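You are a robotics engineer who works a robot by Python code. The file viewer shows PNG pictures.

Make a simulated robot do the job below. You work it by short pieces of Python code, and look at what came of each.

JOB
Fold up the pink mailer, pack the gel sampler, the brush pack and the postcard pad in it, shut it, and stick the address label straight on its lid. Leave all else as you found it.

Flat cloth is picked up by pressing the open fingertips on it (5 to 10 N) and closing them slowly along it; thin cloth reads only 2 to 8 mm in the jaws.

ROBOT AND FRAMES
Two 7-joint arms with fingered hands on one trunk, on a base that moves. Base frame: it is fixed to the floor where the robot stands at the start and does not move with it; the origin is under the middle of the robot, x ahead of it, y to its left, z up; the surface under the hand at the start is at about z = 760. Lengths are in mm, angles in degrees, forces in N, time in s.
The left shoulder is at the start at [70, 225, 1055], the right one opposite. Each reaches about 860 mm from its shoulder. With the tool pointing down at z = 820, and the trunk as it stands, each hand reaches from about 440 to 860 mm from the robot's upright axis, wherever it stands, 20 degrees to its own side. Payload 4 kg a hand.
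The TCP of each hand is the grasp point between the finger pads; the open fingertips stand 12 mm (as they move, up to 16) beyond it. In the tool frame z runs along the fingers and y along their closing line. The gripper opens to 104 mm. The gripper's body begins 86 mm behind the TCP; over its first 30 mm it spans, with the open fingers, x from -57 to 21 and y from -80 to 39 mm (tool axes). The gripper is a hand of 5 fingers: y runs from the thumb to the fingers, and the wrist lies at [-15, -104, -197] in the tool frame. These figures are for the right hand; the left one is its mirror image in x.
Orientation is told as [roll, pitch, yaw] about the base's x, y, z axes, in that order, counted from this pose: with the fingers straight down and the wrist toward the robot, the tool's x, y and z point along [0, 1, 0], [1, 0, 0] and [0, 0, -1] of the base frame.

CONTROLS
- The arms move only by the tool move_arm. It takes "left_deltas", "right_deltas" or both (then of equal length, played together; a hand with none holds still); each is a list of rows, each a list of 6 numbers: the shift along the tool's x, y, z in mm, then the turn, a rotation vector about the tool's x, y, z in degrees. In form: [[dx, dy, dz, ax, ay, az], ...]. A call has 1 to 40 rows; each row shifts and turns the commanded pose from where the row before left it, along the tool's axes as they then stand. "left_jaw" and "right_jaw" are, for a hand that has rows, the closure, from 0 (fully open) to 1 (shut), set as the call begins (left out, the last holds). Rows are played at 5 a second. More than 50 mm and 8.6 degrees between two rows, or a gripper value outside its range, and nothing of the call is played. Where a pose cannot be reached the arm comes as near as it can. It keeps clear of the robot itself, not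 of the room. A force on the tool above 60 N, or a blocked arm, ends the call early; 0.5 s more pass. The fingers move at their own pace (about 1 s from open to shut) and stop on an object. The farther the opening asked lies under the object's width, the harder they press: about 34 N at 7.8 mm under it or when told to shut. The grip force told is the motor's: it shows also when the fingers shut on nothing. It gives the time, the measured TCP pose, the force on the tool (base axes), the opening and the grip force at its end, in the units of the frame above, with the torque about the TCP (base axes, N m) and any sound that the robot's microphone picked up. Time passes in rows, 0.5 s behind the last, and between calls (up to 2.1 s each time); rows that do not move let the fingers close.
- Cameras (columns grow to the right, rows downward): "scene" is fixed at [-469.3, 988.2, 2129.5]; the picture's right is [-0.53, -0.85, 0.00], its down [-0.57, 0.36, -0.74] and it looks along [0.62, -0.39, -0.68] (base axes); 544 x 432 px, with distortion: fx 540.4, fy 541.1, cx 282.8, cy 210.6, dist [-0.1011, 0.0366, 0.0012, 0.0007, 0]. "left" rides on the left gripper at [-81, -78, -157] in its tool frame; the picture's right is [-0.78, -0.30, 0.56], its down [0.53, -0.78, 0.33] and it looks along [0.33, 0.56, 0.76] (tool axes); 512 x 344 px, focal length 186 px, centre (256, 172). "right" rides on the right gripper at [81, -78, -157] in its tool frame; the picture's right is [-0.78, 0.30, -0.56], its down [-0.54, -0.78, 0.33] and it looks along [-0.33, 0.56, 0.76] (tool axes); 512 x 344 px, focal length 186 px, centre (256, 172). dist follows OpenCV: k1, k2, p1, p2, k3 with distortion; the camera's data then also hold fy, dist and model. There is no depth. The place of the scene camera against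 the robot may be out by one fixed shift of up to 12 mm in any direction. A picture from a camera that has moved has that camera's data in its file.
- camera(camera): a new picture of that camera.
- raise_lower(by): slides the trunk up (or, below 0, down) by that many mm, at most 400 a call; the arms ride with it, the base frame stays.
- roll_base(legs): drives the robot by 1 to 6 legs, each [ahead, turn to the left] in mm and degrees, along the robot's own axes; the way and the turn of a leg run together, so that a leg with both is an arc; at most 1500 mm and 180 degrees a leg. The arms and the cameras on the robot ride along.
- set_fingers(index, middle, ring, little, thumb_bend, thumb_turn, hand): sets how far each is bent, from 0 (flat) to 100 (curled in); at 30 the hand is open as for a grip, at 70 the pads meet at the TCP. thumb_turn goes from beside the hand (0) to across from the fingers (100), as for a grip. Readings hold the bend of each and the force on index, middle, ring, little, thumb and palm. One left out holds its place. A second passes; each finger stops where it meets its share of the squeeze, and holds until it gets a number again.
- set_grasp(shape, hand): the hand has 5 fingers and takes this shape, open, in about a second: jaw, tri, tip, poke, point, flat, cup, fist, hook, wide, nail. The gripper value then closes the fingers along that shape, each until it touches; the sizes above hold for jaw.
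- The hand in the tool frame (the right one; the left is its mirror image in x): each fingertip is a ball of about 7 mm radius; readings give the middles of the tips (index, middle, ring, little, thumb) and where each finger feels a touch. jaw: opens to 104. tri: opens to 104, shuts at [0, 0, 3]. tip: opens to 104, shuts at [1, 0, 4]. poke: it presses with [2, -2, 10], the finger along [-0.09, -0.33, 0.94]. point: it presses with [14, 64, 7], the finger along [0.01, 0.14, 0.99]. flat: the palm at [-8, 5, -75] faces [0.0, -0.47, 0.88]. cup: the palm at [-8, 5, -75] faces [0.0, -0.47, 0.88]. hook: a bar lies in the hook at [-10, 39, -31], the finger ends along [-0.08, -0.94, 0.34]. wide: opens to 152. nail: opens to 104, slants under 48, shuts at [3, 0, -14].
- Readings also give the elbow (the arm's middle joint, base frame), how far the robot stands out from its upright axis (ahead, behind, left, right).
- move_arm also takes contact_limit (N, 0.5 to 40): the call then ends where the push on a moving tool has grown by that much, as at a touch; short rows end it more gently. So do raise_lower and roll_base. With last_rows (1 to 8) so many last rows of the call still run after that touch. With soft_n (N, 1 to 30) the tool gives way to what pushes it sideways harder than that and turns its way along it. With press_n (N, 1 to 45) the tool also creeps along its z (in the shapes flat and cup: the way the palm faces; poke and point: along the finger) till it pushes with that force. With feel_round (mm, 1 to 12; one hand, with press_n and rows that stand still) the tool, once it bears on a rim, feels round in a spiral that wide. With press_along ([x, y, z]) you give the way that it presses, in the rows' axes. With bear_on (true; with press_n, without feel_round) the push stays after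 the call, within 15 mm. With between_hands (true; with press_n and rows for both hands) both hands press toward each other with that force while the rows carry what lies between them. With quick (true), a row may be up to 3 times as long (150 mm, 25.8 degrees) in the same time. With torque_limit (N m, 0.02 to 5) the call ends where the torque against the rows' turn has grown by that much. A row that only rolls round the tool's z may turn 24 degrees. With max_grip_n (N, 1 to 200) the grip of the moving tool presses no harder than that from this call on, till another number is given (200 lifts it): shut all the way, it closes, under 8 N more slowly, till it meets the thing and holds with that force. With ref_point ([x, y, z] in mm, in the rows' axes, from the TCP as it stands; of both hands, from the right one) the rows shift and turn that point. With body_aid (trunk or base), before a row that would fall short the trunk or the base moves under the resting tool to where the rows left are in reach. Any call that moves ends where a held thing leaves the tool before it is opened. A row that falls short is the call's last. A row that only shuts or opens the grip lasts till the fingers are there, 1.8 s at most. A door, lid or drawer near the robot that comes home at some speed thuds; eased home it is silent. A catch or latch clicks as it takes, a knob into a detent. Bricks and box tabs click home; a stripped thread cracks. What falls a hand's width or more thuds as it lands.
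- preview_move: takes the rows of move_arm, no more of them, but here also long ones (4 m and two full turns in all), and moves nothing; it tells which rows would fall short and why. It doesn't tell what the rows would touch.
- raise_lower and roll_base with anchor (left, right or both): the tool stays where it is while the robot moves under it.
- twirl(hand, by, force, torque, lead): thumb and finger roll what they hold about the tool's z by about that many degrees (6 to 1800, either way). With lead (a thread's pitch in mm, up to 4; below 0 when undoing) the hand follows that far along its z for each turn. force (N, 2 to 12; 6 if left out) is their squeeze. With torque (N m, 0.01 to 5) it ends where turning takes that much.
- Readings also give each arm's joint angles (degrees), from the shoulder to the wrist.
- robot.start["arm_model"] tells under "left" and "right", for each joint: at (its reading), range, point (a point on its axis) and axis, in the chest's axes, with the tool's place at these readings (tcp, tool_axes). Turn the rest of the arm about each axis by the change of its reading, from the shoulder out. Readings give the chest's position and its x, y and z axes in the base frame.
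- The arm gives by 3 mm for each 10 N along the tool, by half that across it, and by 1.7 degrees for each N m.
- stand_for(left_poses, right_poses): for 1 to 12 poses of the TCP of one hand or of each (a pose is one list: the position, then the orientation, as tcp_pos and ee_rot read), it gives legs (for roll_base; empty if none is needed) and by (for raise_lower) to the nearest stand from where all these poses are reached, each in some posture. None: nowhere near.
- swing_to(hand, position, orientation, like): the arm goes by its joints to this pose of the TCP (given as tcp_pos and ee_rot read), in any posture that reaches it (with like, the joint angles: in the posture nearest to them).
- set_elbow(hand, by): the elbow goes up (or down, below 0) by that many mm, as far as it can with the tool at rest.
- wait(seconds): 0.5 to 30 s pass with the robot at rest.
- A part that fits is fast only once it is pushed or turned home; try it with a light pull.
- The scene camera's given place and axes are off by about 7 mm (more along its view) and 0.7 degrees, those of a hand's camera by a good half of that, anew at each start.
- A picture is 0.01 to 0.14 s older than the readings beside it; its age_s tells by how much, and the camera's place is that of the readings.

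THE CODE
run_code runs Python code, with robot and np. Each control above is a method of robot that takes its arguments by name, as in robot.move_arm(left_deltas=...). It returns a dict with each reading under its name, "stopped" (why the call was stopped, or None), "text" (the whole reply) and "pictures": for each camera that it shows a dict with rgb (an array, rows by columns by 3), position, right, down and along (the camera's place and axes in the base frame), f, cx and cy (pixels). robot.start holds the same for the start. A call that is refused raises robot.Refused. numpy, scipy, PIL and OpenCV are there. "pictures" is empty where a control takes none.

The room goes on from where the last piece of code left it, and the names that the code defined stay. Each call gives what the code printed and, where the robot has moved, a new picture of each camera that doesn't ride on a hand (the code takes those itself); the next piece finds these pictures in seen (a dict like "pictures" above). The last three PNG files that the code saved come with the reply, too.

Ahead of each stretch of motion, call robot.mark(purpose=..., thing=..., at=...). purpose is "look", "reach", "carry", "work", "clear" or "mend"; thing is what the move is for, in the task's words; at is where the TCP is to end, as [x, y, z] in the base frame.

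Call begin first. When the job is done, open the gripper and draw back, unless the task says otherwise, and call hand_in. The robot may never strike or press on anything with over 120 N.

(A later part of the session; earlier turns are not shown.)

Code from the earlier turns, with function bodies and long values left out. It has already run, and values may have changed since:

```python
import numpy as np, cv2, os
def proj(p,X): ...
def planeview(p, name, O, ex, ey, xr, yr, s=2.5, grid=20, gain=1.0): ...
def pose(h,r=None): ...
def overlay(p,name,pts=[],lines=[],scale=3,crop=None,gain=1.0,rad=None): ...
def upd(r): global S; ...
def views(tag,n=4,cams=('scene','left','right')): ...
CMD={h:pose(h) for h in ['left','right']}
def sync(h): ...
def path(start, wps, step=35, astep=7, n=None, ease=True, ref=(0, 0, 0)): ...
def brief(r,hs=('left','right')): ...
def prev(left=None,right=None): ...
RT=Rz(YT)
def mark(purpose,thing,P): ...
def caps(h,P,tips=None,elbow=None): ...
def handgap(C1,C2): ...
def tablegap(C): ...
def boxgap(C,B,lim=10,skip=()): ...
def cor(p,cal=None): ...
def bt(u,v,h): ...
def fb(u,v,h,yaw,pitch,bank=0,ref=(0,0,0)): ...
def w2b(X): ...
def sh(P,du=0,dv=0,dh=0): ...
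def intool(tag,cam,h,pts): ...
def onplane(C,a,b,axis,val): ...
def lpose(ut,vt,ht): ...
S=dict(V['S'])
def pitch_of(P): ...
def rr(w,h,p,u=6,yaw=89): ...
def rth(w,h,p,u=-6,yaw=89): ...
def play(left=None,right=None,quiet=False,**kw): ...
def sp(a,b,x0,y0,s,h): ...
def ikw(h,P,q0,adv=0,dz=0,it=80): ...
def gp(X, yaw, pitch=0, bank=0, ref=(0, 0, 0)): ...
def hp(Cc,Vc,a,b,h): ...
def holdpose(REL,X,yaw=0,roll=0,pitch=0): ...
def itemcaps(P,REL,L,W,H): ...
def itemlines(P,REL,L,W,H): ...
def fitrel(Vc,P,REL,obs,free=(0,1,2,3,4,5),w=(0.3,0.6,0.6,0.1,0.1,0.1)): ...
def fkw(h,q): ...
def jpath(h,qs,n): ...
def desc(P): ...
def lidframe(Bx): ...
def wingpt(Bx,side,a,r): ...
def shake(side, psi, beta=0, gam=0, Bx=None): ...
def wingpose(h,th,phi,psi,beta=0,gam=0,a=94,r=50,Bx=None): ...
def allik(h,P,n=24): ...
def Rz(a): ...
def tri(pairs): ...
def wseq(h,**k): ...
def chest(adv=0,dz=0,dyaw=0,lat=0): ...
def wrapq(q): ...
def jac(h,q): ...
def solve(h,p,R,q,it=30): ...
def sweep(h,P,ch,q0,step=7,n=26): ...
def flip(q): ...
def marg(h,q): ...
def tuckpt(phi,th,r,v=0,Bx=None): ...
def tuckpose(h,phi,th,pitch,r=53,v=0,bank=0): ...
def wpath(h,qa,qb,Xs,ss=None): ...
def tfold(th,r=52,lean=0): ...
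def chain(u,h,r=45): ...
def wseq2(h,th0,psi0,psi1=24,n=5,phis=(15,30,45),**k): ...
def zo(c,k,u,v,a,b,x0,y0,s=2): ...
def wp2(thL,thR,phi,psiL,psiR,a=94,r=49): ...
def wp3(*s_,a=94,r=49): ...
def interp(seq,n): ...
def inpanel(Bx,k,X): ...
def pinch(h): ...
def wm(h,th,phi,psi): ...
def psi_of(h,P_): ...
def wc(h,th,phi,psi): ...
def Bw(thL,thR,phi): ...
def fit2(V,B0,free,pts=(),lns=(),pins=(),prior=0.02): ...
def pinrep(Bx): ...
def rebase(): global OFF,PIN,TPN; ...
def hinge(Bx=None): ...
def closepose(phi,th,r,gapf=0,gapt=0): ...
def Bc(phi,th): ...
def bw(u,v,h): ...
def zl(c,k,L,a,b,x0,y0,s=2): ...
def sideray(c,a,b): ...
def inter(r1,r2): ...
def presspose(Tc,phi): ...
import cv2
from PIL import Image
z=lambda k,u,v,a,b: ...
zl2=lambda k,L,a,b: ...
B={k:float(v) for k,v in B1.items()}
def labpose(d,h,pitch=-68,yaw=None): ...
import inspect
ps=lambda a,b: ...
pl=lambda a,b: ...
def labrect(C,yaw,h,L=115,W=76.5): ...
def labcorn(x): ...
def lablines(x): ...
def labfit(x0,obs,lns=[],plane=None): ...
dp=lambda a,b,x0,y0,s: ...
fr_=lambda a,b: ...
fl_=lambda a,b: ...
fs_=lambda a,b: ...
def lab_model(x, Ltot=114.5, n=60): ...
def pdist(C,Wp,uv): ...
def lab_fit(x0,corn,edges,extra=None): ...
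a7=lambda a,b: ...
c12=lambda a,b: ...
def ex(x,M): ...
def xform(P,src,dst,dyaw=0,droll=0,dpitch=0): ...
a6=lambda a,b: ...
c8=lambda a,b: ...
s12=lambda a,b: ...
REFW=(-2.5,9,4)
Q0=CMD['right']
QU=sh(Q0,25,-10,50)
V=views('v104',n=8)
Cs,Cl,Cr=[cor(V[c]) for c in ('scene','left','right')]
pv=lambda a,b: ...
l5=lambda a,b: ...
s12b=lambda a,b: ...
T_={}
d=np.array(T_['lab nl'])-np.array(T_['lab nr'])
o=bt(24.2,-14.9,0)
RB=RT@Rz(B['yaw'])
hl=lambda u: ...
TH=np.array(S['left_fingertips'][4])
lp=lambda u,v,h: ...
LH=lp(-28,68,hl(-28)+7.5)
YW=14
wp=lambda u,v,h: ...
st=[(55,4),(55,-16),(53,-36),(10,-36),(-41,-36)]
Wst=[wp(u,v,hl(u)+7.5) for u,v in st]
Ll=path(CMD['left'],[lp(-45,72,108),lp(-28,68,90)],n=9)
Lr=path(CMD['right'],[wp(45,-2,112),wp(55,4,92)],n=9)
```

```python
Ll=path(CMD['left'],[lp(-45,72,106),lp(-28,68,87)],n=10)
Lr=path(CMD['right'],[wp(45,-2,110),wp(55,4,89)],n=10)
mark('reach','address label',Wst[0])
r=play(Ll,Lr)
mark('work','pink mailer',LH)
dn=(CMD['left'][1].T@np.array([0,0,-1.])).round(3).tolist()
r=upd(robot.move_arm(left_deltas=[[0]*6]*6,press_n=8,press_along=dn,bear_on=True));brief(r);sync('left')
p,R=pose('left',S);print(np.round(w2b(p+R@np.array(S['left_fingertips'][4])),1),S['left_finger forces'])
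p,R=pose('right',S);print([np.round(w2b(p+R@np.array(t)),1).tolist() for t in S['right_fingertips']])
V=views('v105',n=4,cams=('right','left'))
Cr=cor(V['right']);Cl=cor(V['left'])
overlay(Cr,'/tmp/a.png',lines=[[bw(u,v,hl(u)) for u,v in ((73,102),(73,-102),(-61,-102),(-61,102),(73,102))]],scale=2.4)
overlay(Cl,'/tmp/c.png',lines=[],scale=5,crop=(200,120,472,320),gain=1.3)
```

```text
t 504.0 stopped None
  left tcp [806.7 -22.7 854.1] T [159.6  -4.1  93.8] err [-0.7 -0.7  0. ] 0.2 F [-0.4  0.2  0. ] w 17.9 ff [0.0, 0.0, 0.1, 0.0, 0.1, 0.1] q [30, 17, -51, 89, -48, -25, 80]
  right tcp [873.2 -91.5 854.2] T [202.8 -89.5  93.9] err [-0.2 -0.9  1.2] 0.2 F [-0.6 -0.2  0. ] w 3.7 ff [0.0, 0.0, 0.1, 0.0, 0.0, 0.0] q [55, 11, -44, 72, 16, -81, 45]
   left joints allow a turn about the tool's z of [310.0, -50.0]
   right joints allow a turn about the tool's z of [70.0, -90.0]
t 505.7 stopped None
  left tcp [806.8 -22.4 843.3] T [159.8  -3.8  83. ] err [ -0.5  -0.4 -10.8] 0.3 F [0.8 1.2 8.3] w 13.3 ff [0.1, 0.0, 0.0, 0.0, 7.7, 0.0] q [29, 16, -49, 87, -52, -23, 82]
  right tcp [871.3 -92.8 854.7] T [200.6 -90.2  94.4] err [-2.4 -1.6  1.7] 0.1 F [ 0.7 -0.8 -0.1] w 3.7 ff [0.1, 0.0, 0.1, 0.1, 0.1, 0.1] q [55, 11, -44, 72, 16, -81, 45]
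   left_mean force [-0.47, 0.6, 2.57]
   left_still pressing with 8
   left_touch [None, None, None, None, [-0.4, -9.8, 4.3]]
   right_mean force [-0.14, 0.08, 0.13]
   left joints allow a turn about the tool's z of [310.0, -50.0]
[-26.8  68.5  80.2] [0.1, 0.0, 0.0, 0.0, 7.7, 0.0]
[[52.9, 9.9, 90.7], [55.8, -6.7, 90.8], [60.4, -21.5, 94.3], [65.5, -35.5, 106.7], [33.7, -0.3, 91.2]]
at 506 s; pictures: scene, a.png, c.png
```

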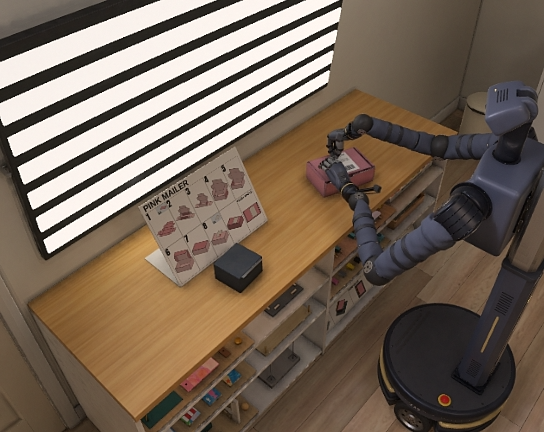

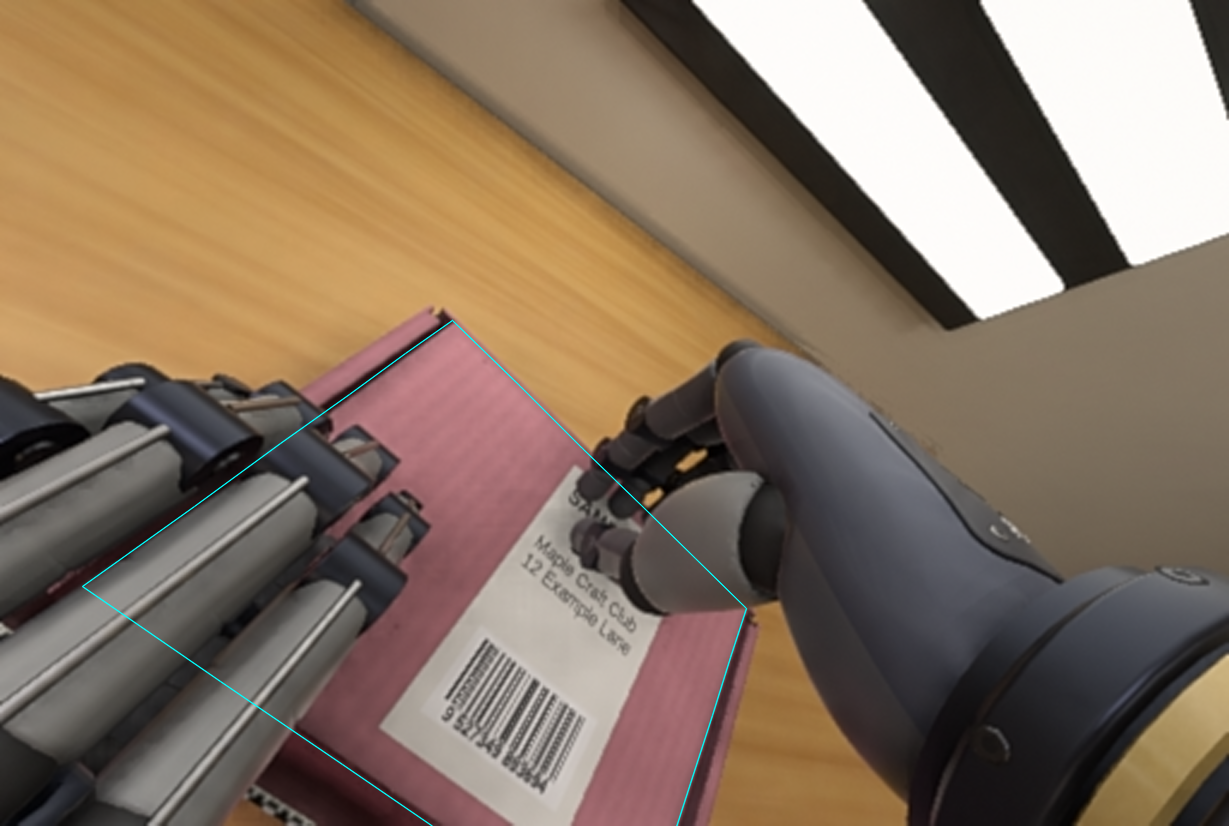

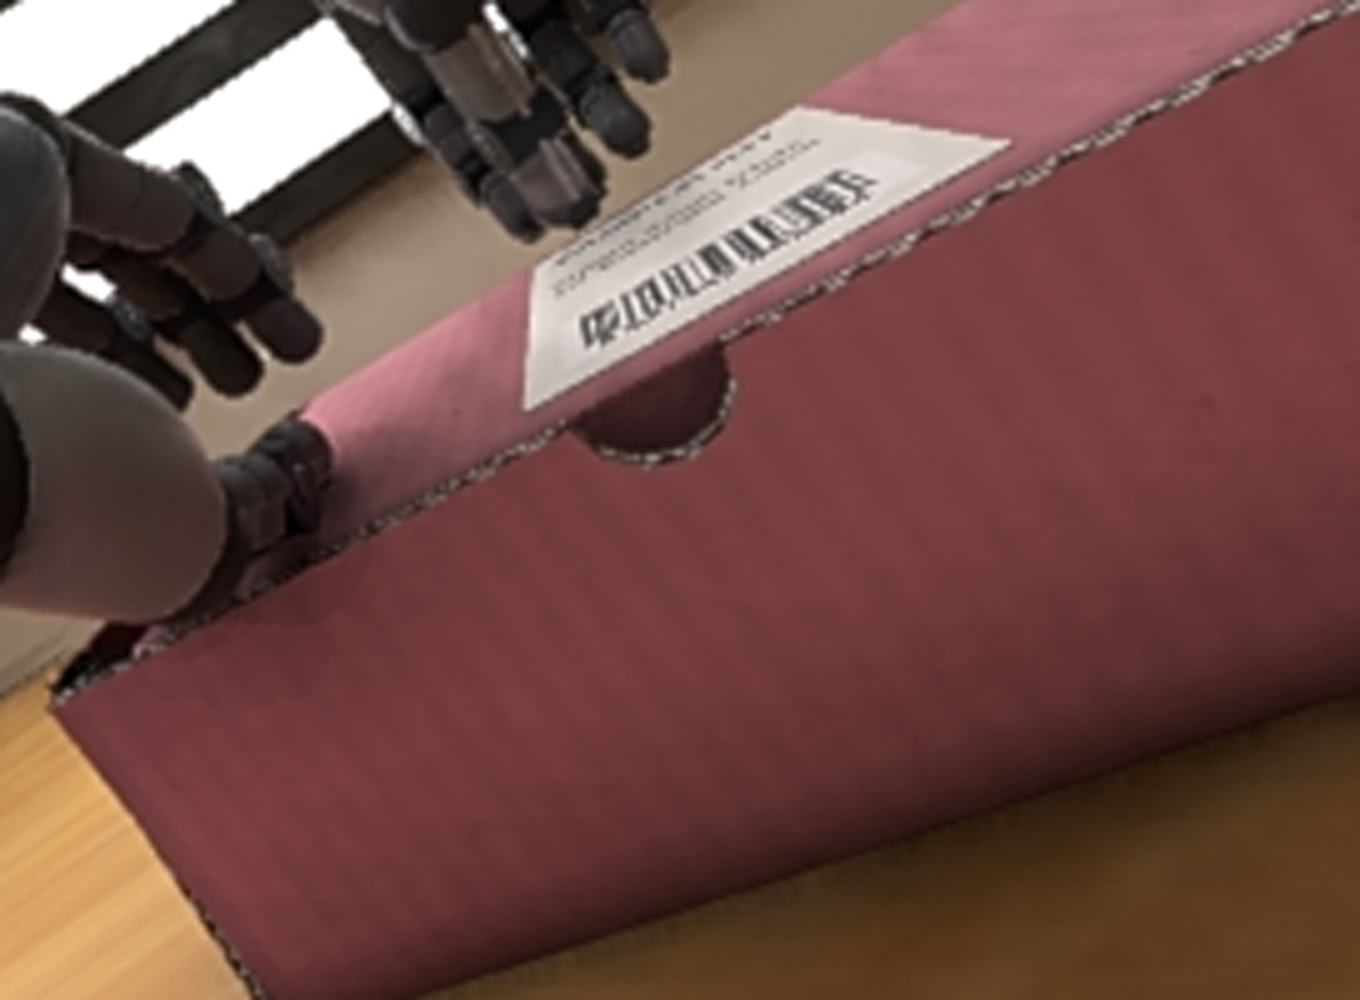

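```python
Q0=CMD['right']
W=[sh(Q0,u-55,v-4,hl(u)-hl(55)) for u,v in ((55,-16),(53,-34),(10,-35),(-41,-35))]
Rw=[Q0]*5+path(Q0,W,step=8.5)
mark('work','address label',Wst[-1])
r=play(None,Rw,press_n=8);sync('right')
p,R=pose('right',S);print([np.round(w2b(p+R@np.array(t)),1).tolist() for t in S['right_fingertips']],S['right_finger forces'],S.get('sound'))
V=views('v106',n=4,cams=('right','left'))
Cr=cor(V['right']);Cl=cor(V['left'])
overlay(Cr,'/tmp/a.png',lines=[[bw(u,v,hl(u)) for u,v in ((73,102),(73,-102),(-61,-102),(-61,102),(73,102))]],scale=2.4)
overlay(Cl,'/tmp/c.png',lines=[],scale=5,crop=(200,120,472,320),gain=1.3)
```

```text
t 511.1 stopped None
  left tcp [806.6 -22.1 843.7] T [159.7  -3.5  83.4] err [-0.1  0.3  0.4] 0.1 F [1.5 1.6 7. ] w 13.7 ff [0.1, 0.1, 0.1, 0.0, 7.0, 0.1] q [29, 16, -49, 87, -53, -23, 83]
  right tcp [ 774.8 -122.5  843.2] T [ 99.6 -90.   82.9] err [ 0.3 -1.6 -6.3] 0.8 F [ 0.6 -1.9 11.3] w 4.1 ff [10.3, 0.1, 0.1, 0.0, 0.1, 0.0] q [43, 18, -44, 99, 11, -93, 52]
   left_still pressing with 8
   left_touch [None, None, None, None, [-1.8, -11.4, 4.2]]
   right_touch [[8.9, 10.3, 11.7], None, None, None, None]
   right joints allow a turn about the tool's z of [40.0, -170.0]
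[[-40.6, -28.0, 79.3], [-38.2, -44.9, 79.3], [-33.2, -59.5, 82.8], [-28.2, -73.6, 95.2], [-58.8, -38.8, 78.8]] [10.3, 0.1, 0.1, 0.0, 0.1, 0.0] None
at 511 s; pictures: scene, a.png, c.png
```

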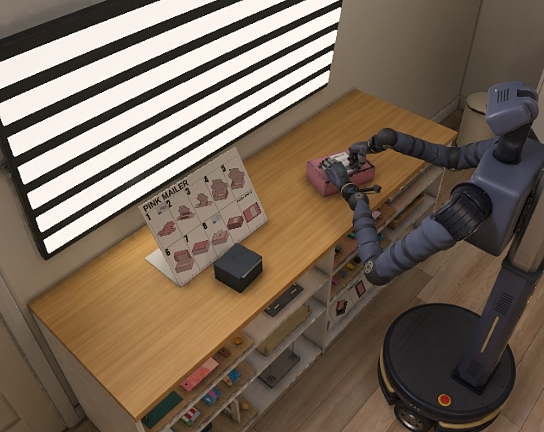

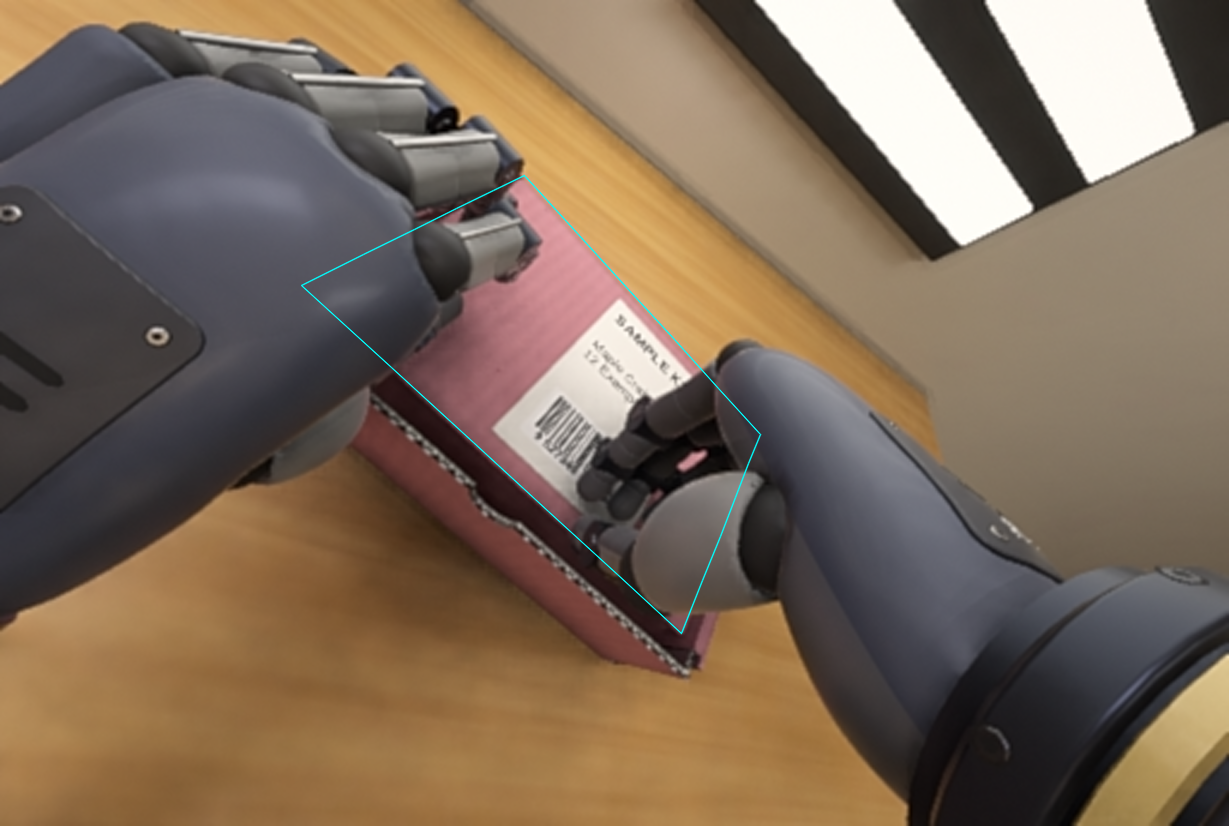

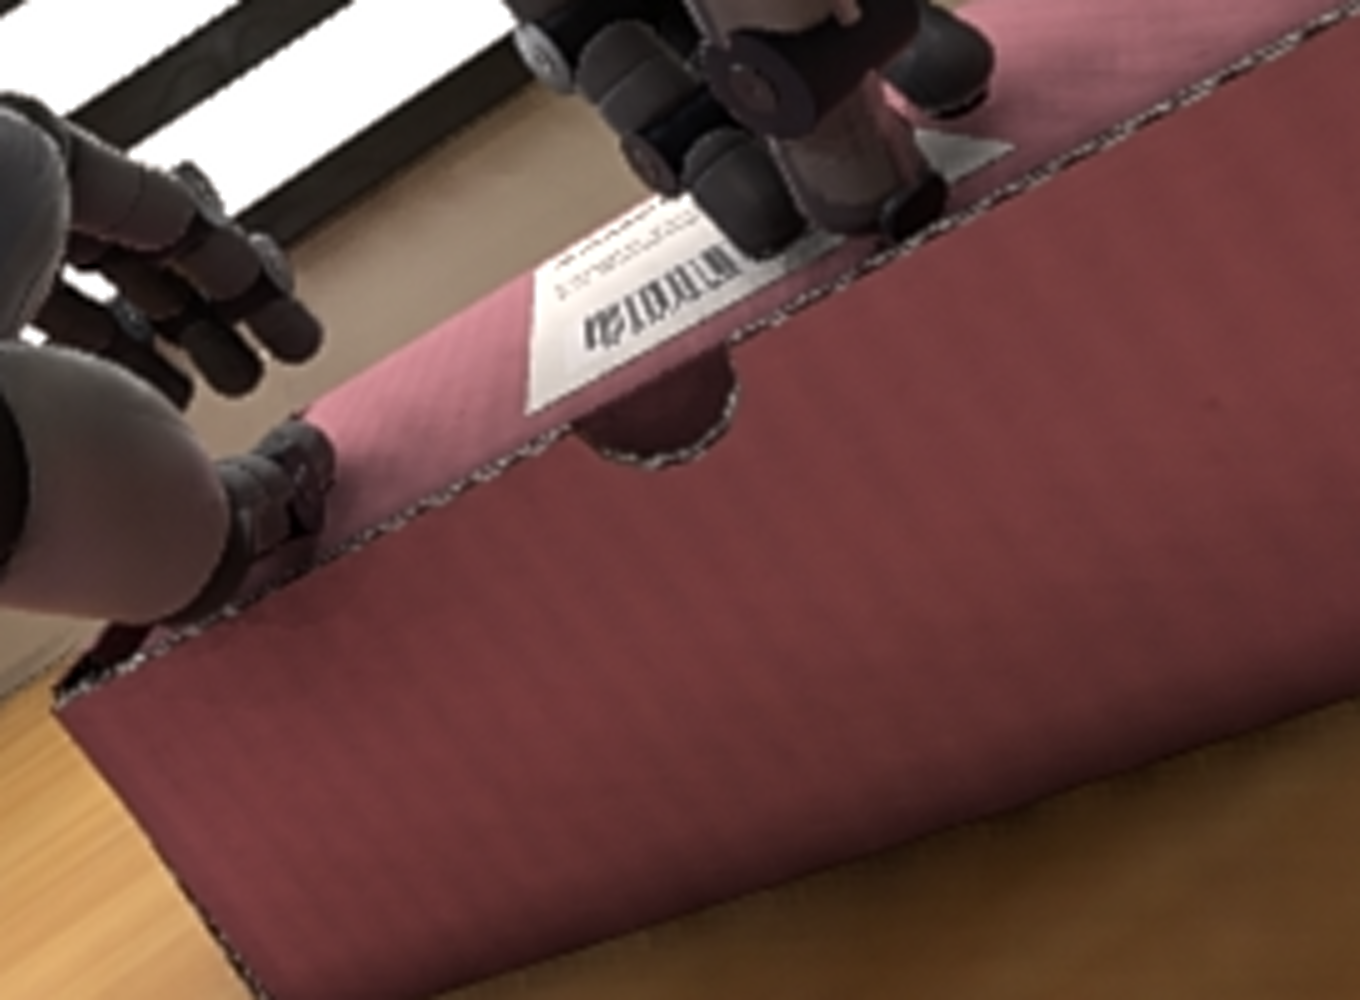

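```python
sync('left');sync('right')
PL0,PR0=CMD['left'],CMD['right']
LF=fb(-120,175,200,5,-50,0);RF=fb(0,-185,190,28,0,0)
L1=path(PL0,[sh(PL0,-2,1,16),sh(PL0,-18,18,58)],n=5,ease=False);R1=path(PR0,[sh(PR0,0,0,14),sh(PR0,8,-25,48)],n=5,ease=False)
L2=path(L1[-1],[LF],n=8);R2=path(R1[-1],[RF],n=8)
pr=prev(L1+L2,R1+R2)
if 'every row is in reach' in pr['text']:
    mark('clear','pink mailer',RF)
    r=play(L1,R1,quiet=True)
    r=play(L2,R2,left_jaw=0.0,right_jaw=0.3,max_grip_n=200)
V=views('v107',n=8)
Cs,Cl,Cr=[cor(V[c]) for c in ('scene','left','right')]
planeview(Cr,'/tmp/a.png',bw(0,0,74),RB[:,0],RB[:,1],(-100,100),(-130,130),s=4.5,grid=10,gain=1.0)
overlay(Cl,'/tmp/c.png',lines=[],scale=2.5,gain=1.2)
overlay(Cs,'/tmp/b.png',lines=[],scale=12,crop=(298,138,385,210))
```

```text
preview 13 rows: every row is in reach
left fingertips at the last pose, as now bent (base frame): [[743.0, 87.0, 971.0], [744.0, 104.0, 972.0], [743.0, 120.0, 977.0], [735.0, 135.0, 986.0], [723.0, 94.0, 952.0]]
right fingertips at the last pose, as now bent (base frame): [[818.0, -265.0, 940.0], [824.0, -281.0, 941.0], [831.0, -295.0, 945.0], [839.0, -308.0, 957.0], [802.0, -278.0, 942.0]]
t 514.5 stopped None
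  left tcp [724.5  92.1 954.5] T [115.1 129.9 194.2] err [ 0.8 -2.2 -5.8] 0.2 F [-0.3 -0.2  0.3] w 103.0 ff [0.0, 0.0, 0.1, 0.0, 0.0, 0.0] q [39, 46, -53, 117, -14, -42, 70]
  right tcp [ 811.  -275.1  944.2] T [  89.1 -246.5  183.9] err [-0.2  0.1 -6.1] 0.5 F [ 0.6  0.  -0.9] w 105.0 ff [0.0, 0.0, 0.1, 0.0, 0.0, 0.0] q [47, 38, -26, 106, 42, -95, 26]
   left joints allow a turn about the tool's z of [310.0, -130.0]
   right joints allow a turn about the tool's z of [150.0, -180.0]
at 515 s; pictures: scene, a.png, c.png, b.png
```

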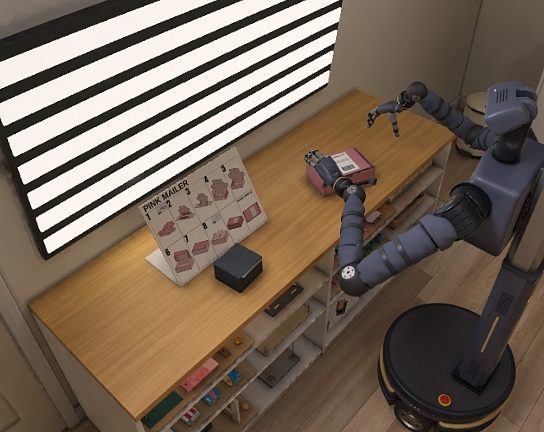

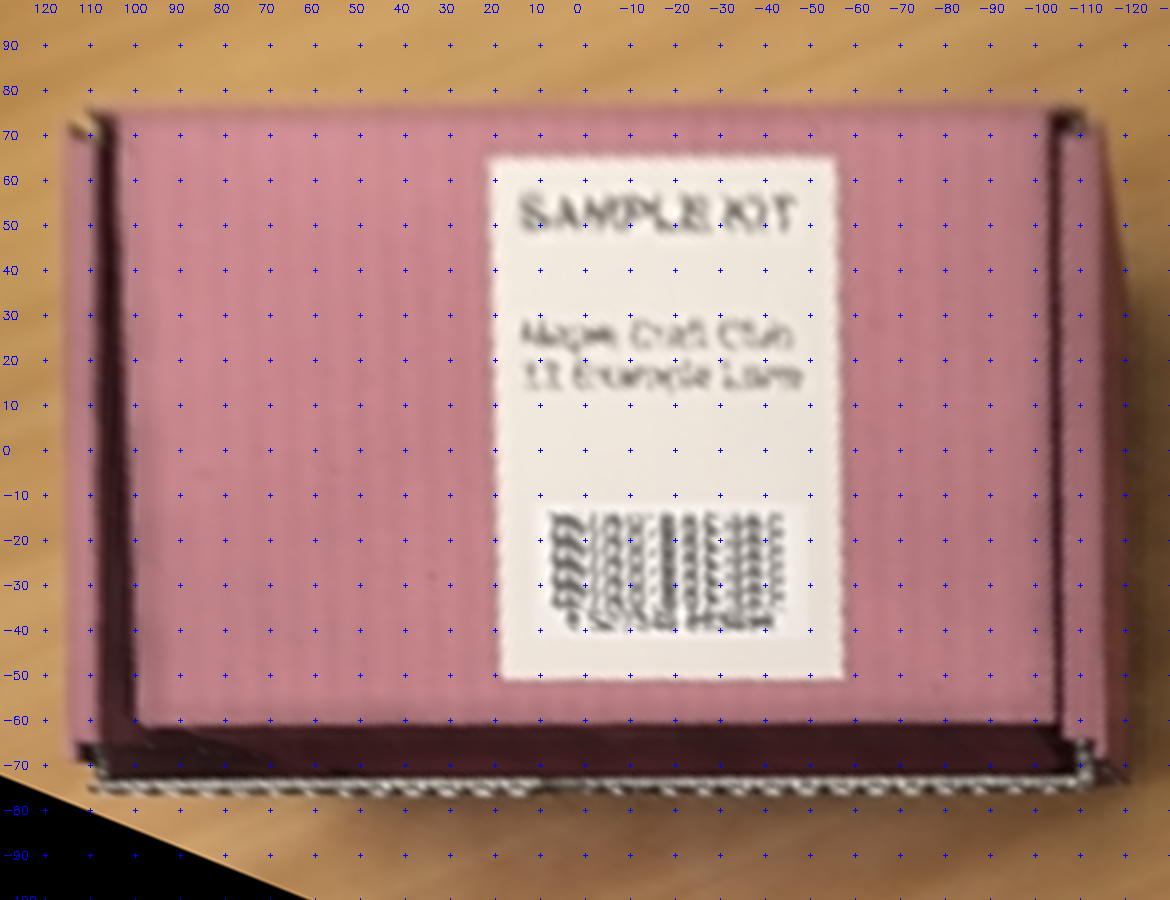

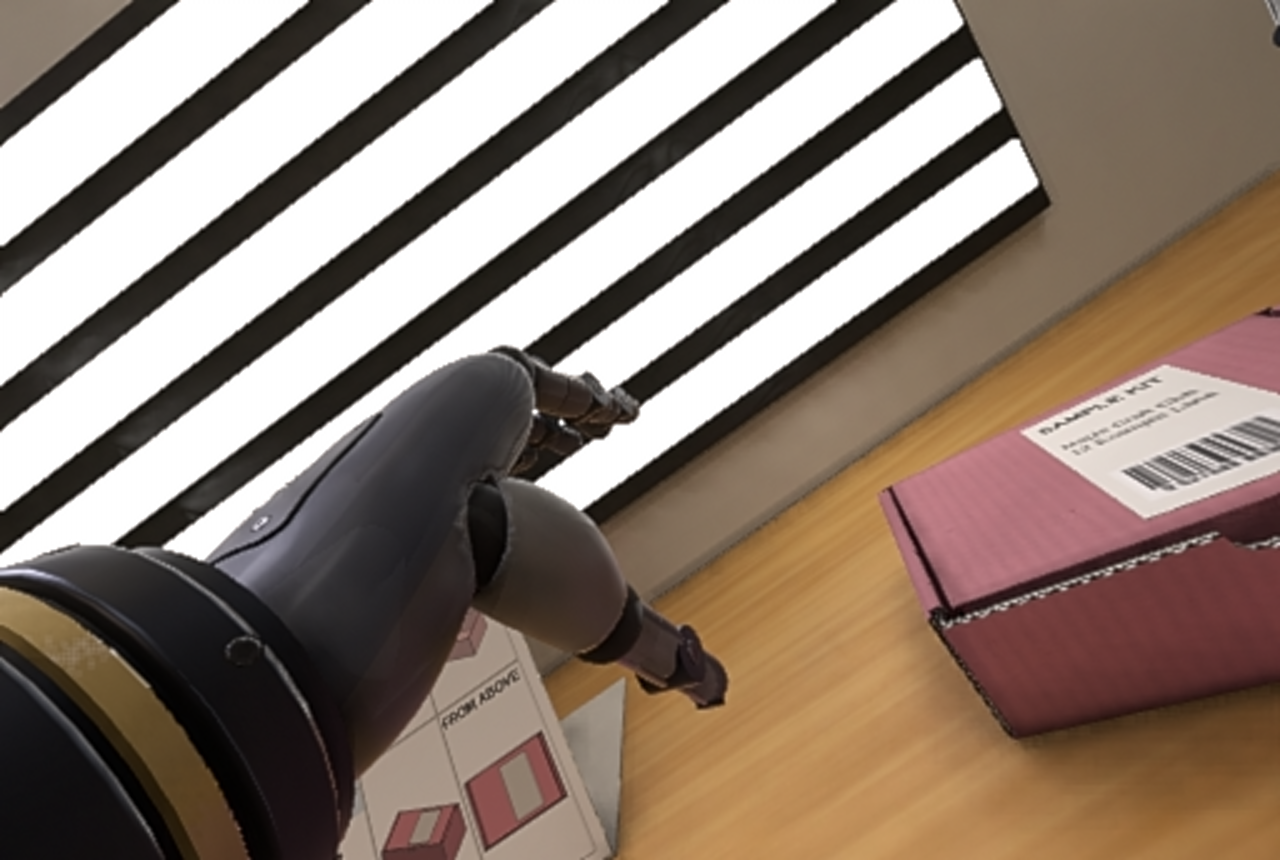

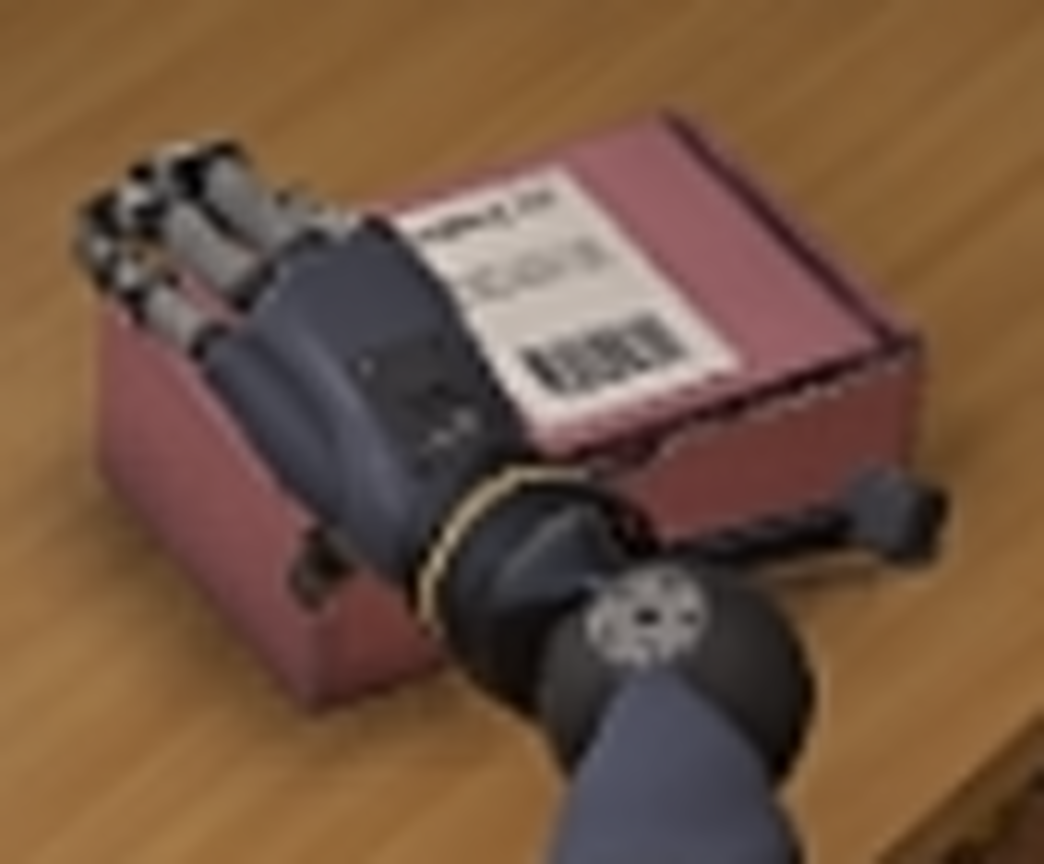

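```python
V0=V
r=upd(robot.wait(seconds=4))
V=views('v108',n=8)
Cs,Cl,Cr=[cor(V[c]) for c in ('scene','left','right')]
a=planeview(cor(V0['right']),None,bw(0,0,74),RB[:,0],RB[:,1],(-100,100),(-130,130),s=2.5,grid=20)
b=planeview(Cr,None,bw(0,0,74),RB[:,0],RB[:,1],(-100,100),(-130,130),s=2.5,grid=20)
Image.fromarray(np.hstack([a,b])).save('/tmp/a.png')
s0=np.array(robot.start['pictures']['scene']['rgb']).astype(float);s1=V['scene']['rgb']
Image.fromarray(cv2.resize(np.hstack([s0,s1]).clip(0,255).astype(np.uint8),None,fx=1.6,fy=1.6,interpolation=cv2.INTER_CUBIC)).save('/tmp/b.png')
print(boxgap(caps('left',pose('left',S)),B,200),'|',boxgap(caps('right',pose('right',S)),B,200))
```

```text
base/thumb:171.9 front/thumb:114.3 front/thenar:160.6 front/f0:166.1 front/f1:172.5 front/f2:183.2 front/f0p:184.2 front/f1p:190.6 front/palm:193.2 front/f3:196.7 front/f2p:197.4 lid/thumb:133.1 lid/f0:176.8 lid/thenar:178.7 lid/f1:183.4 lid/f2:194.6 lid/f0p:197.3 tuck/thumb:135.2 tuck/f0:179.3 tuck/thenar:180.2 tuck/f1:186.2 tuck/f2:197.6 tuck/f0p:199.4 earFL/thumb:116 earFL/thenar:162.7 earFL/f0:167.9 earFL/f1:174.1 earFL/f2:184.8 earFL/f0p:186.3 earFL/f1p:192.6 earFL/palm:195.5 earFL/f3:198.2 earFL/f2p:199.3 earBL/thumb:185.8 earBL/f0:198.7 wingL/thumb:137.4 wingL/f0:177.7 wingL/thenar:183.2 wingL/f1:184.2 wingL/f2:195.4 wingL/f0p:199.4 sideL/thumb:116.6 sideL/thenar:163.6 sideL/f0:164.4 sideL/f1:170.4 sideL/f2:181 sideL/f0p:184.2 sideL/f1p:190.1 sideL/palm:194.8 sideL/f3:194.9 sideL/f2p:196.7 spineL/thumb:119.4 spineL/f0:164.1 spineL/thenar:166 spineL/f1:170.1 spineL/f2:180.9 spineL/f0p:184.6 spineL/f1p:190.6 spineL/f3:195.2 spineL/palm:196.1 spineL/f2p:197.4 innerL/thumb:123.4 innerL/f0:167.6 innerL/thenar:168.8 innerL/f1:174.3 innerL/f2:185.5 innerL/f0p:187.6 innerL/f1p:194.2 innerL/palm:198.7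 innerL/f3:199.9 | base/f0:175.5 base/f1:179.7 base/f2:188.5 front/thumb:143.9 front/f0:161.3 front/f1:173 front/thenar:178.6 front/f0p:180.4 front/f2:186.7 front/f1p:193.9 front/palm:198 back/f0:108.8 back/f1:113.7 back/f2:124 back/f3:146.2 back/f0p:147.9 back/f1p:151.7 back/f2p:159.7 back/f3p:177.4 back/palm:187.1 back/thumb:189.9 lid/f0:109.3 lid/f1:116.1 lid/f2:127.5 lid/f0p:146.7 lid/f3:149.8 lid/thumb:152.5 lid/f1p:153 lid/f2p:162.1 lid/f3p:180.2 lid/palm:182.5 lid/thenar:183.2 tuck/thumb:156.9 tuck/f0:159.4 tuck/f1:171.4 tuck/f0p:181.8 tuck/f2:185.7 tuck/thenar:189.2 tuck/f1p:195.1 earFR/f0:129.4 earFR/f1:139.1 earFR/thumb:142.6 earFR/f2:152.5 earFR/f0p:159.1 earFR/f1p:170.2 earFR/f3:172.7 earFR/thenar:175 earFR/f2p:180.1 earFR/palm:184.3 earFR/f3p:197.1 earBR/f0:107.3 earBR/f1:113.6 earBR/f2:124.5 earBR/f0p:145 earBR/f3:146.7 earBR/f1p:151.2 earBR/f2p:159.7 earBR/thumb:164 earBR/f3p:177.5 earBR/palm:180.5 earBR/thenar:188 wingR/f0:109.7 wingR/f1:116.5 wingR/f2:127.7 wingR/f0p:147.3 wingR/f3:150.1 wingR/thumb:152.5 wingR/f1p:153.5 wingR/f2p:162.5 wingR/f3p:180.6 wingR/palm:183.1 wingR/thenar:183.6 sideR/f0:103.6 sideR/f1:109.9 sideR/f2:120.9 sideR/thumb:139.2 sideR/f0p:141.2 sideR/f3:143 sideR/f1p:147.5 sideR/f2p:156 sideR/thenar:172.3 sideR/f3p:173.8 sideR/palm:175.9 spineR/f0:103 spineR/f1:109.5 spineR/f2:120.5 spineR/thumb:139.1 spineR/f0p:140.6 spineR/f3:142.8 spineR/f1p:147 spineR/f2p:155.5 spineR/thenar:171.9 spineR/f3p:173.4 spineR/palm:175.2 innerR/f0:106.8 innerR/f1:113.9 innerR/f2:125.5 innerR/f0p:143.9 innerR/thumb:145.1 innerR/f3:147.8 innerR/f1p:150.8 innerR/f2p:159.9 innerR/thenar:176.3 innerR/f3p:178 innerR/palm:178.5
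at 519 s; pictures: scene, a.png, b.png
```

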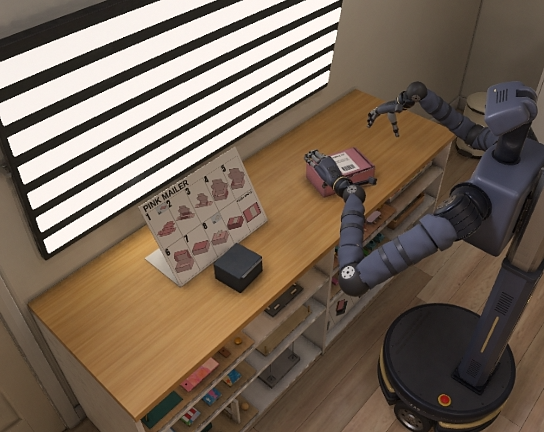

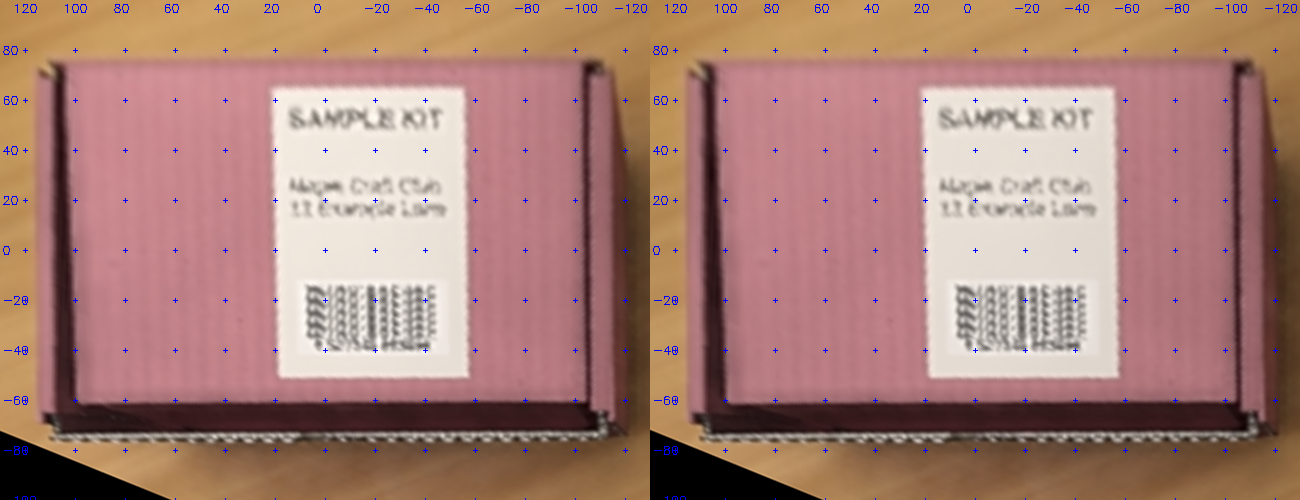

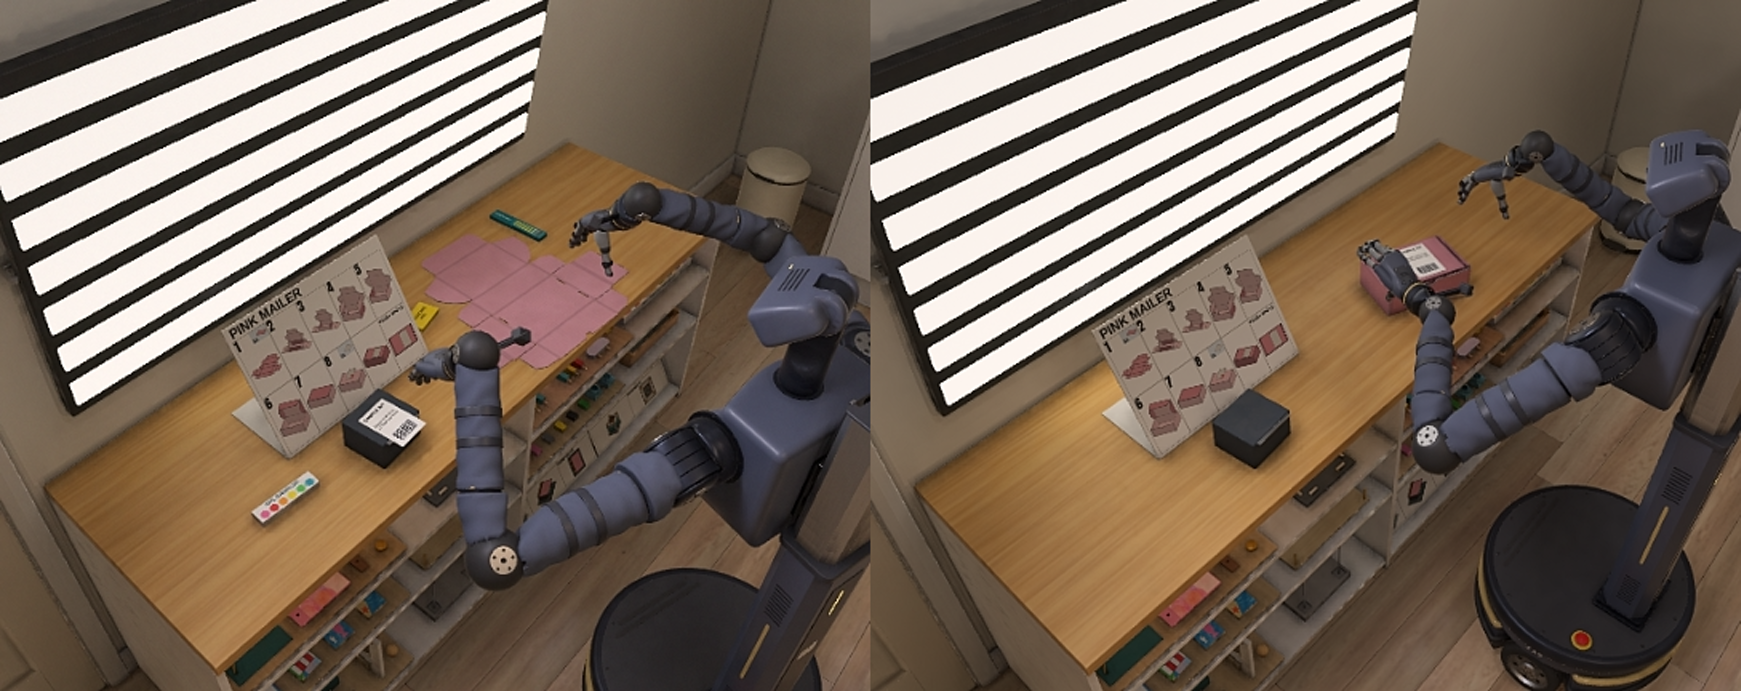

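Request:
hand_in()

```text
Handed in.
```

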